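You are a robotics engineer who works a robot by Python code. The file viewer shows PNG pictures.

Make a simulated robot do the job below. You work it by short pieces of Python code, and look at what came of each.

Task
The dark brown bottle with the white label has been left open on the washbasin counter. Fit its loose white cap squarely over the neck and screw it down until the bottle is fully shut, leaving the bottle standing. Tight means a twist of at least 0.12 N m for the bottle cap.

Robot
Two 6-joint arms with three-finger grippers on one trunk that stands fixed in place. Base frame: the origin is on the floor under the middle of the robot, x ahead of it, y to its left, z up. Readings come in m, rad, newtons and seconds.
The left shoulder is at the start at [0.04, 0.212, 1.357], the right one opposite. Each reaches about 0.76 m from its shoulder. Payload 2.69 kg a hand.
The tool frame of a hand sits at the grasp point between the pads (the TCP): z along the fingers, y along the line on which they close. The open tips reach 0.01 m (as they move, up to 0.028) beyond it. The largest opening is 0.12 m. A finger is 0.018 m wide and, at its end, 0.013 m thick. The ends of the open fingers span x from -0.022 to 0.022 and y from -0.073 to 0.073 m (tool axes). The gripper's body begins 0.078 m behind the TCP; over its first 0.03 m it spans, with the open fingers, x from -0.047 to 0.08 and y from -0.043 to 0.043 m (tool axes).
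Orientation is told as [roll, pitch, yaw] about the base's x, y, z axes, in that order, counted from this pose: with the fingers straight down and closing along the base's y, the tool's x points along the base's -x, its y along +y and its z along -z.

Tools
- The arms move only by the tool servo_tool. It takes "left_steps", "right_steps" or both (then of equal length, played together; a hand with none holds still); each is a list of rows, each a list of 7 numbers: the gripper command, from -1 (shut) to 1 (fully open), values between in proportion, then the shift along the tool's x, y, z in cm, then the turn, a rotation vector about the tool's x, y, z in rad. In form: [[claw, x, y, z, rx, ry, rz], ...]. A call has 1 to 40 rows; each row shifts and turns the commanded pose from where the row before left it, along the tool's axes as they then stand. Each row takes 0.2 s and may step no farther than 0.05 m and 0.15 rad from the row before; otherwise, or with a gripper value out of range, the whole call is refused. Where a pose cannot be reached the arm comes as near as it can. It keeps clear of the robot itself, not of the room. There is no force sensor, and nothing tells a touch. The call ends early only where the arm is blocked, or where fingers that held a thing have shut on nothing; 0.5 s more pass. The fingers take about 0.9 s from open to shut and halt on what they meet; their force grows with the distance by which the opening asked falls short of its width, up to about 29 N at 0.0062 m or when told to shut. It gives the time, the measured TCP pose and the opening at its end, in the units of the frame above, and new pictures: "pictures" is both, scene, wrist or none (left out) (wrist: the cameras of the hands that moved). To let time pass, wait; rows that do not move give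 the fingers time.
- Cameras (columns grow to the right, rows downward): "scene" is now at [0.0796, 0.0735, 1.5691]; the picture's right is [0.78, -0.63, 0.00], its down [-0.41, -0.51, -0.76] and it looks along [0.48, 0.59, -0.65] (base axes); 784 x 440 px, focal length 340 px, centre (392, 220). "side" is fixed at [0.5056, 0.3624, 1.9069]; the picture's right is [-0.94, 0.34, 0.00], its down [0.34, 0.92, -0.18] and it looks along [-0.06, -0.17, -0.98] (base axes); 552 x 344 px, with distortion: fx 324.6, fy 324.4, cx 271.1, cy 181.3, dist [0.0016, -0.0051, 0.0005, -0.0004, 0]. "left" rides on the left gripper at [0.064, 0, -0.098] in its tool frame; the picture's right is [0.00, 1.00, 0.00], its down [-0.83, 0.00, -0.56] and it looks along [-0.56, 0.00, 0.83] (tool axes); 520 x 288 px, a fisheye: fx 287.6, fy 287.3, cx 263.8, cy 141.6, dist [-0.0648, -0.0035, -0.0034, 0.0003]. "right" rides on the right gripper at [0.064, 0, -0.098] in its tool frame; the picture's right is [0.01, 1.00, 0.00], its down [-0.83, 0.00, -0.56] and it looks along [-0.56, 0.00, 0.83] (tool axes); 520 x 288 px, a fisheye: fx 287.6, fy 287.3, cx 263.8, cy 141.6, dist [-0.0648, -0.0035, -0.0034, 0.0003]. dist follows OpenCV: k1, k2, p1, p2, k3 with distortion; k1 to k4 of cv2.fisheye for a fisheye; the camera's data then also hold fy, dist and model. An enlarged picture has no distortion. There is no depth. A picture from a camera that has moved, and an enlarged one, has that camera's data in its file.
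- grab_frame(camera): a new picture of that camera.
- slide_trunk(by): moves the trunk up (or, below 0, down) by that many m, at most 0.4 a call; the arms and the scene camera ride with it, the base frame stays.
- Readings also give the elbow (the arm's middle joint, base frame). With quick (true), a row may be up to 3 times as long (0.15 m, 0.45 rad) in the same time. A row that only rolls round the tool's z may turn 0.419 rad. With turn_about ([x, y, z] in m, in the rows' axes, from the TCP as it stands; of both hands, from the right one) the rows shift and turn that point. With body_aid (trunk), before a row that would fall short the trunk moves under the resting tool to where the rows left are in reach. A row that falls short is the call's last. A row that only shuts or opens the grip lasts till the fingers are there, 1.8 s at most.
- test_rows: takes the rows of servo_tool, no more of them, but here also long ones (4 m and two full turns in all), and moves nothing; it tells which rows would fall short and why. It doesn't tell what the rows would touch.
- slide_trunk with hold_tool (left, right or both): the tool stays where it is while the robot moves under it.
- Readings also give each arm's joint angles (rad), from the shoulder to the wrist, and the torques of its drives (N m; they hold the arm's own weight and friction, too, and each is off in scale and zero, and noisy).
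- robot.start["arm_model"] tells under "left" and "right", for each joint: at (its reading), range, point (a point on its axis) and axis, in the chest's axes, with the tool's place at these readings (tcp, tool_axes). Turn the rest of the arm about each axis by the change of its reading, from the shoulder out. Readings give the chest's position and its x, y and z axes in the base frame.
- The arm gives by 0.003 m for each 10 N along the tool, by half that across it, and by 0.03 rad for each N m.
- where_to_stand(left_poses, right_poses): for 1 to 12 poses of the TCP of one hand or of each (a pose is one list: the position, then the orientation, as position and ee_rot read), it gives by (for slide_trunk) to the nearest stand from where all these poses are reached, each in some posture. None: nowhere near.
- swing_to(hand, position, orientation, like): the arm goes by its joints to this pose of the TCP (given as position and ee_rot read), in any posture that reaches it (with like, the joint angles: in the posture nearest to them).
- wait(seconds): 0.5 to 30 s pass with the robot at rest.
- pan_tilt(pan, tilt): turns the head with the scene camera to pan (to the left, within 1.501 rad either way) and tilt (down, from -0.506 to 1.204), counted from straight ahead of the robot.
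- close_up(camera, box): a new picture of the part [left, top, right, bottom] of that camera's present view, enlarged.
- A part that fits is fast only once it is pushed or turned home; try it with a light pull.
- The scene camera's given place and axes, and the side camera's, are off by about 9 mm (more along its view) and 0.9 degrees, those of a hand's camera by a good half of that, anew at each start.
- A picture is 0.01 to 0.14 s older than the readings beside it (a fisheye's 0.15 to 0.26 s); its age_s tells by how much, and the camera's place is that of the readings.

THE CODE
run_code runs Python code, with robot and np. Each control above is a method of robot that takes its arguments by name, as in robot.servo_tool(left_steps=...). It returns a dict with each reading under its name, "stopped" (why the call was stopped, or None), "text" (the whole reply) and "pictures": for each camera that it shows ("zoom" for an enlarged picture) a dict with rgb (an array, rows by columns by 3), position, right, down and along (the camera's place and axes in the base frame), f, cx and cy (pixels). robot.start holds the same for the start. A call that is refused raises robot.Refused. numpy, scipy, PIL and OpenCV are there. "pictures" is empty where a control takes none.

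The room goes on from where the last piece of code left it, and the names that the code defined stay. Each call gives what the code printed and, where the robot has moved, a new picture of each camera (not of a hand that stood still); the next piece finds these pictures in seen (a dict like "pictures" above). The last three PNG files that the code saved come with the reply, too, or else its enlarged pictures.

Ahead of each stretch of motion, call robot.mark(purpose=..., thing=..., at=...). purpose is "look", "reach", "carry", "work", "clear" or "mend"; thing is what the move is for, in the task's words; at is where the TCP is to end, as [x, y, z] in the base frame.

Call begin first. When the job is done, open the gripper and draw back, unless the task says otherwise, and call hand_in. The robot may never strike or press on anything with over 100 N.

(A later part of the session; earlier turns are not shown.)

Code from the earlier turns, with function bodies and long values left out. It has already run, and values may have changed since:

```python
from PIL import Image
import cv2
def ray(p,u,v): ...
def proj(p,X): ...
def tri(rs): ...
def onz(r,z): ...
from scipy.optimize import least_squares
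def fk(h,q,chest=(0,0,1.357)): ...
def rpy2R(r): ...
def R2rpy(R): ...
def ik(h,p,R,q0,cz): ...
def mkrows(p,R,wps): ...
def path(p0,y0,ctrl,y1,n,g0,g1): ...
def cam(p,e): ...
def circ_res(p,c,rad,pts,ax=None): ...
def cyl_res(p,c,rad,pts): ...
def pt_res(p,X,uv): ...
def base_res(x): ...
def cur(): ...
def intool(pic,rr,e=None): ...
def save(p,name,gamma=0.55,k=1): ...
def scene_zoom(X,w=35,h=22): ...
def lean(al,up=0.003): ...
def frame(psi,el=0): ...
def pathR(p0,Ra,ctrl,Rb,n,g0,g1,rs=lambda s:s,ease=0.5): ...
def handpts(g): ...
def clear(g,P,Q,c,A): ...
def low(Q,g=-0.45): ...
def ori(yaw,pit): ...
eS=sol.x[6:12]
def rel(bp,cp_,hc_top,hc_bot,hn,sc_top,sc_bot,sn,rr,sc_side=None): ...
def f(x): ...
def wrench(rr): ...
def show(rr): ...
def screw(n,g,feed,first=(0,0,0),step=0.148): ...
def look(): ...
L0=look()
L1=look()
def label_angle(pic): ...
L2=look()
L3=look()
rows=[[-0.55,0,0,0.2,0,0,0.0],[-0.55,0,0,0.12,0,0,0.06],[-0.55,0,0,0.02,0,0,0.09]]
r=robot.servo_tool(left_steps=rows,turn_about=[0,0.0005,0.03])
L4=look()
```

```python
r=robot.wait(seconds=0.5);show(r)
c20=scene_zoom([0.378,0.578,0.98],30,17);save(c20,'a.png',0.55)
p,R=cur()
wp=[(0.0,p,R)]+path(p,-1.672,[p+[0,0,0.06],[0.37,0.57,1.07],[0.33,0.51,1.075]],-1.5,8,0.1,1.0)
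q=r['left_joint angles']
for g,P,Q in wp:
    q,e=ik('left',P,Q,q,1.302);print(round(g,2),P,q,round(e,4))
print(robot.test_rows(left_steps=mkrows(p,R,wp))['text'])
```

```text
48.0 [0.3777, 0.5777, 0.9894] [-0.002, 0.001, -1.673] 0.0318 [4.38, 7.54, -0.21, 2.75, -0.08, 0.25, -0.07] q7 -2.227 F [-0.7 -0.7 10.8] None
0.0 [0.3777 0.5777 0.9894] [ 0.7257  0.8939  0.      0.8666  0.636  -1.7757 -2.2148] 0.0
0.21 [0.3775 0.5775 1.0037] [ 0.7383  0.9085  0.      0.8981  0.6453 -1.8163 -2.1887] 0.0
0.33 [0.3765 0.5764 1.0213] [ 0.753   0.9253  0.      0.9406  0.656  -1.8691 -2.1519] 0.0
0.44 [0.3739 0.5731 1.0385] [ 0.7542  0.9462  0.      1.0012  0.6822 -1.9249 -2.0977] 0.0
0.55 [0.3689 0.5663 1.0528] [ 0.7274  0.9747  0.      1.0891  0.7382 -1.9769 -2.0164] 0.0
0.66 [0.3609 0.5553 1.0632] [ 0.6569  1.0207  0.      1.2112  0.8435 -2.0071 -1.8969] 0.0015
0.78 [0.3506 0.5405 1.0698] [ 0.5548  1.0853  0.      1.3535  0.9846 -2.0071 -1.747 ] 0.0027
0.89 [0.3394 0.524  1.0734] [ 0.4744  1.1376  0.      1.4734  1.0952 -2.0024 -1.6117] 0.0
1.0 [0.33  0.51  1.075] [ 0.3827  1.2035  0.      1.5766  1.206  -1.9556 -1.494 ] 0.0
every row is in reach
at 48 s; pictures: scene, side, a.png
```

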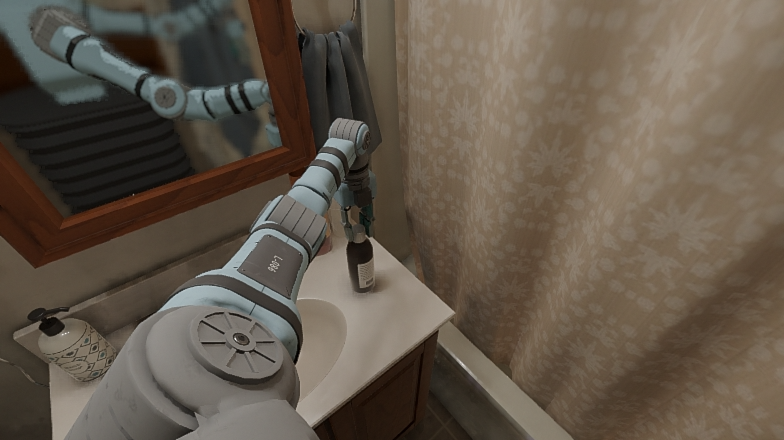

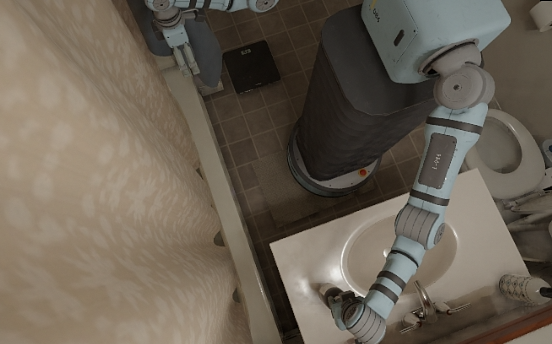

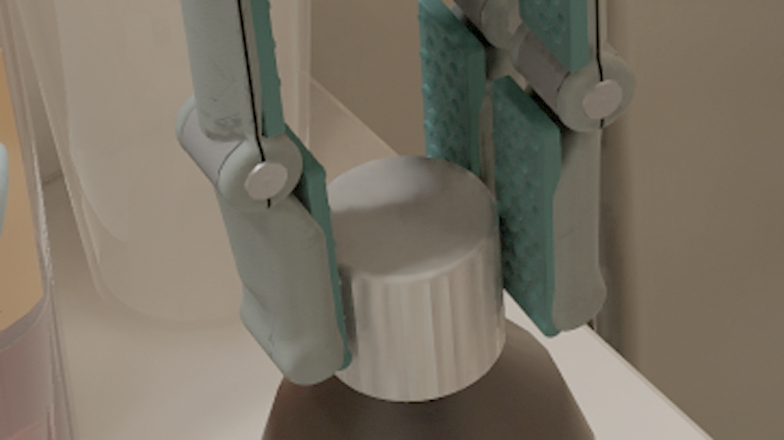

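```python
from scipy.ndimage import map_coordinates
L5=(robot.close_up(camera='left',box=[190,10,360,180])['pictures']['zoom'],)
Gt=intool(L5[0],r)
def fitcap(pts,bt):
    def f(c): return np.r_[circ_res(Gt,c,.0164,pts),circ_res(Gt,c+[0,0,.0298],.0164,bt)]/.002
    return least_squares(f,np.array([0,0,0.01]),x_scale=.001).x
cs=[fitcap([(163,377),(357,374),(260,298),(260,463)],[(255,231)]),fitcap([(163,383),(358,380),(260,304),(260,467)],[(255,234)]),fitcap([(162,394),(361,390),(261,314),(261,478)],[(255,241)])]
cs.append(cs[-1]);print(cs)
th=np.radians(np.arange(-60,60,0.125));ims=[]
for L,c in zip((L2,L3,L4,L5),cs):
    g=L[0]['rgb'].mean(2);im=[]
    for z in np.linspace(0.004,0.027,60):
        uv=proj(Gt,np.c_[c[0]+.0164*np.cos(th),c[1]+.0164*np.sin(th),0*th+c[2]+z]);im.append(map_coordinates(g,[uv[:,1],uv[:,0]],order=1))
    im=np.array(im);im=im-cv2.GaussianBlur(im,(0,0),40);ims.append(np.clip(128+im*10,0,255))
for L,c in zip((L2,L3,L4,L5),cs):
    g=L[0]['rgb'].mean(2);im=[]
    for z in np.linspace(0.10,0.19,110):
        uv=proj(Gt,np.c_[c[0]+.0326*np.cos(th),c[1]+.0326*np.sin(th),0*th+c[2]+z]);im.append(map_coordinates(g,[uv[:,1],uv[:,0]],order=1))
    im=np.array(im);ims.append(np.clip(128+(im-np.median(im))*3,0,255))
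Image.fromarray(np.vstack(ims).astype(np.uint8)).save('u.png')
```

```text
[array([0.0011, 0.0034, 0.0131]), array([0.0006, 0.0035, 0.0124]), array([0.0003, 0.0035, 0.0094]), array([0.0003, 0.0035, 0.0094])]
at 48 s; pictures: u.png
```

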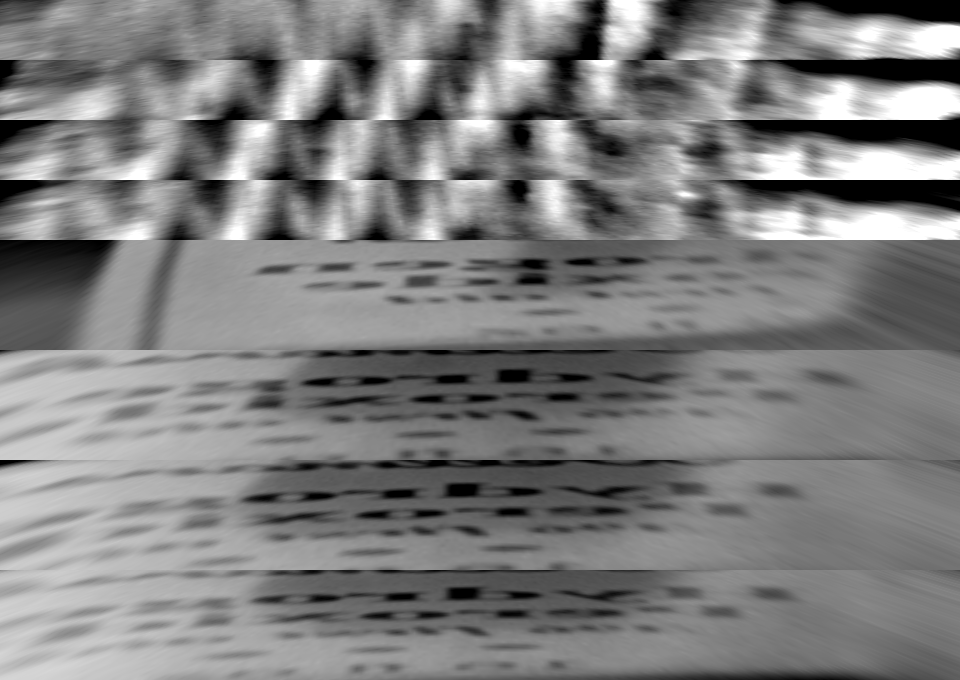

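```python
rows=[[-1,0,0,0,0,0,0.0],[-1,0,0,0.1,0,0,0.05],[-1,0,0,0.06,0,0,0.09]]
r=robot.servo_tool(left_steps=rows,turn_about=[0,0.0005,0.03]);show(r)
L6=look();print(label_angle(L6[1]))
```

```text
49.0 [0.3774, 0.5776, 0.9894] [-0.001, 0.0, -1.815] 0.0318 [4.13, 7.36, -0.26, 2.56, -0.2, 0.73, -0.17] q7 -2.37 F [-2.1 -2.2 12.9] None
[(-143.5, 1), (-114.0, -1)]
at 49 s; pictures: scene, left, side, a.png, b.png
```

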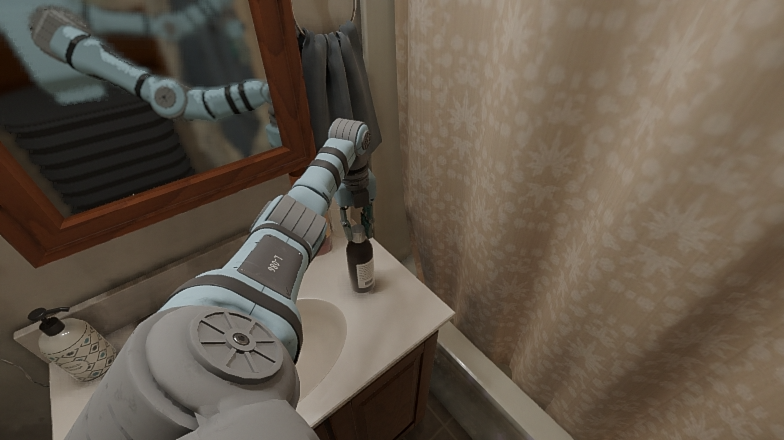

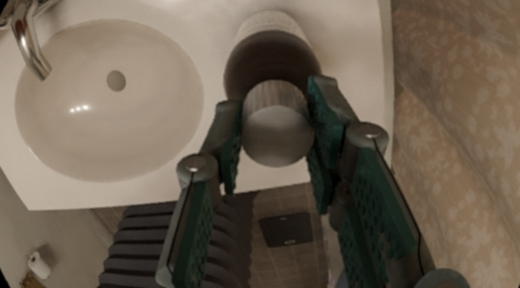

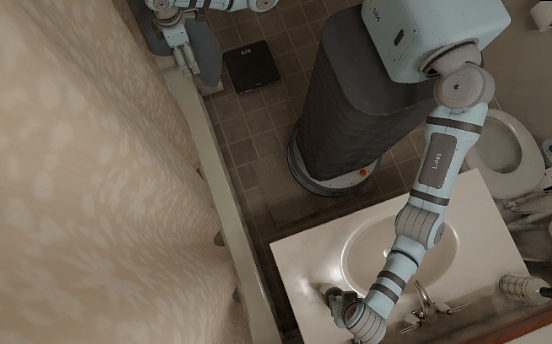

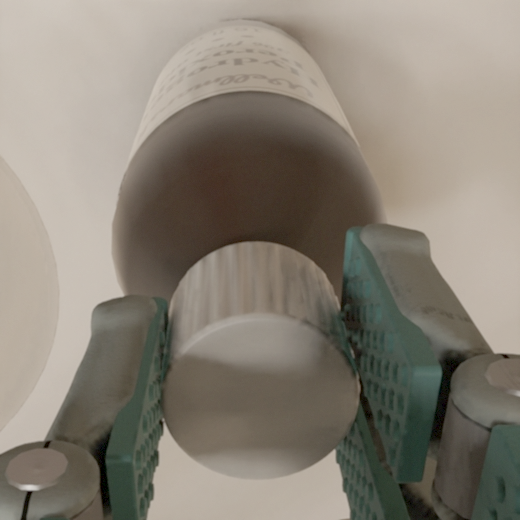

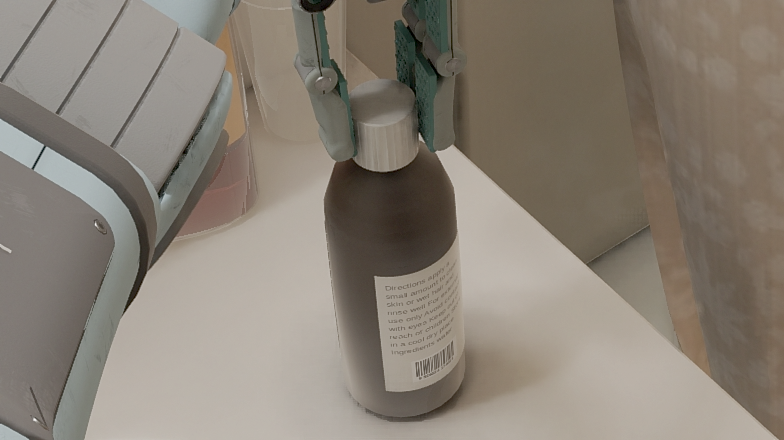

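```python
p,R=cur()
robot.mark(purpose='clear',thing='white bottle cap',at=[0.31,0.48,1.065])
wp=[(-0.4,p+[0,0,0.003],R),(-0.05,p+[0,0,0.004],R)]+path(p+[0,0,0.004],-1.815,[p+[0,0,0.065],[0.375,0.575,1.072],[0.31,0.48,1.069]],-1.7,10,0.1,1.0)
rows=mkrows(p,R,wp);t=robot.test_rows(left_steps=rows)['text'];print(t)
if 'every row' in t:
    r=robot.servo_tool(left_steps=rows);print(r['text'])
    e1=scene_zoom([0.378,0.578,0.90],80,45);e2=robot.close_up(camera='side',box=[305,270,365,320])['pictures']['zoom']
    save(e1,'a.png',0.6);save(e2,'b.png',0.6);print(label_angle(e1))
```

```text
every row is in reach
t: 51.8
left_position: [0.312, 0.48, 1.0628]
left_ee_rot: [0.003, 0.007, -1.7]
left_width: 0.1198
left_joint angles: [0.108, 1.391, 0.0, 1.777, 1.41, -1.71, -1.497]
left_joint torques: [4.87, 13.94, -0.33, 0.56, -0.11, -0.02, 0.03]
left_elbow: [0.0742, 0.4993, 1.2533]
right_position: [0.5527, -0.2129, 1.0808]
right_ee_rot: [0.001, 0.001, -0.001]
right_width: 0.1201
right_joint angles: [1.215, 0.0, 0.0, 0.794, 0.0, -2.011, 0.0]
right_joint torques: [16.85, 0.1, -0.01, 3.5, 0.33, 0.16, 0.13]
right_elbow: [0.3245, -0.2125, 1.2291]
left joints allow a turn about the tool's z of: [1.396, -4.363]
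trunk travel left (down, up): [-0.428, 0.069]
chest position: [0.0001, 0.0006, 1.3026]
chest axes: [[1.0, 0.0, 0.0], [0.0, 1.0, 0.0002], [0.0, -0.0002, 1.0]]
head pan, tilt: [0.89, 0.71]
[(-143.5, 1), (-114.0, -1)]
at 52 s; pictures: scene, left, side, a.png, b.png
```

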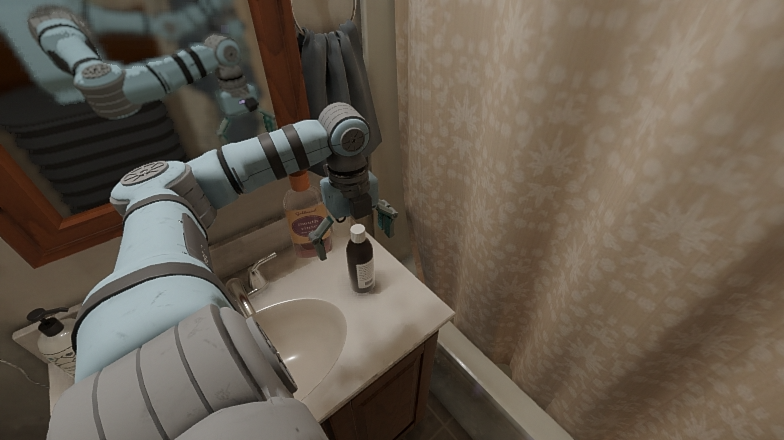

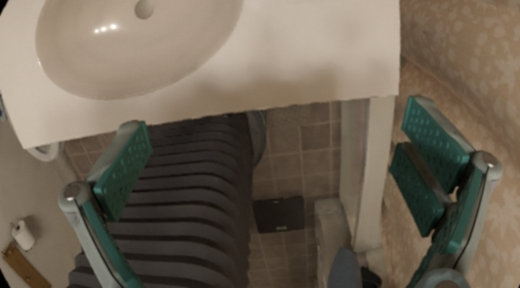

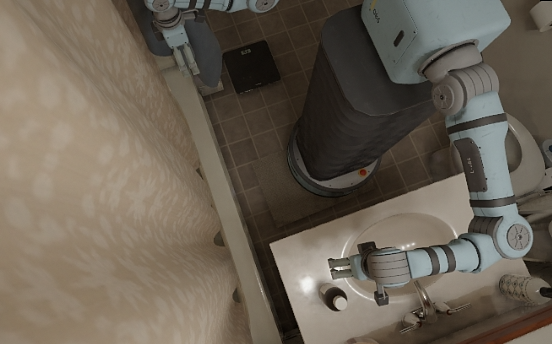

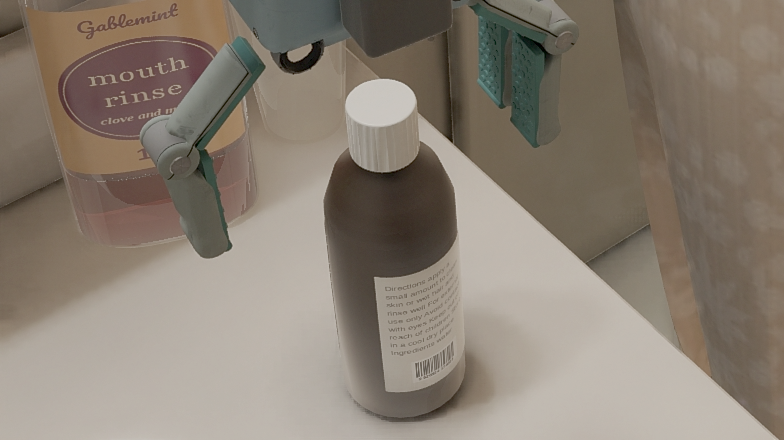

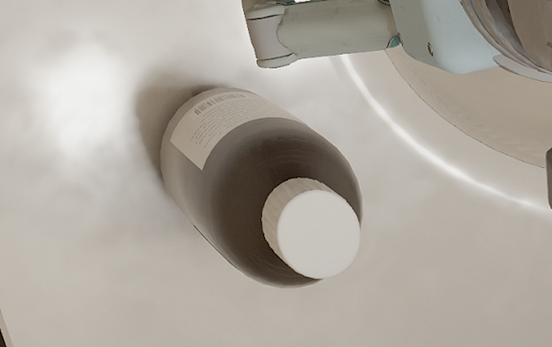

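Request:
hand_in()

```text
Handed in.
```

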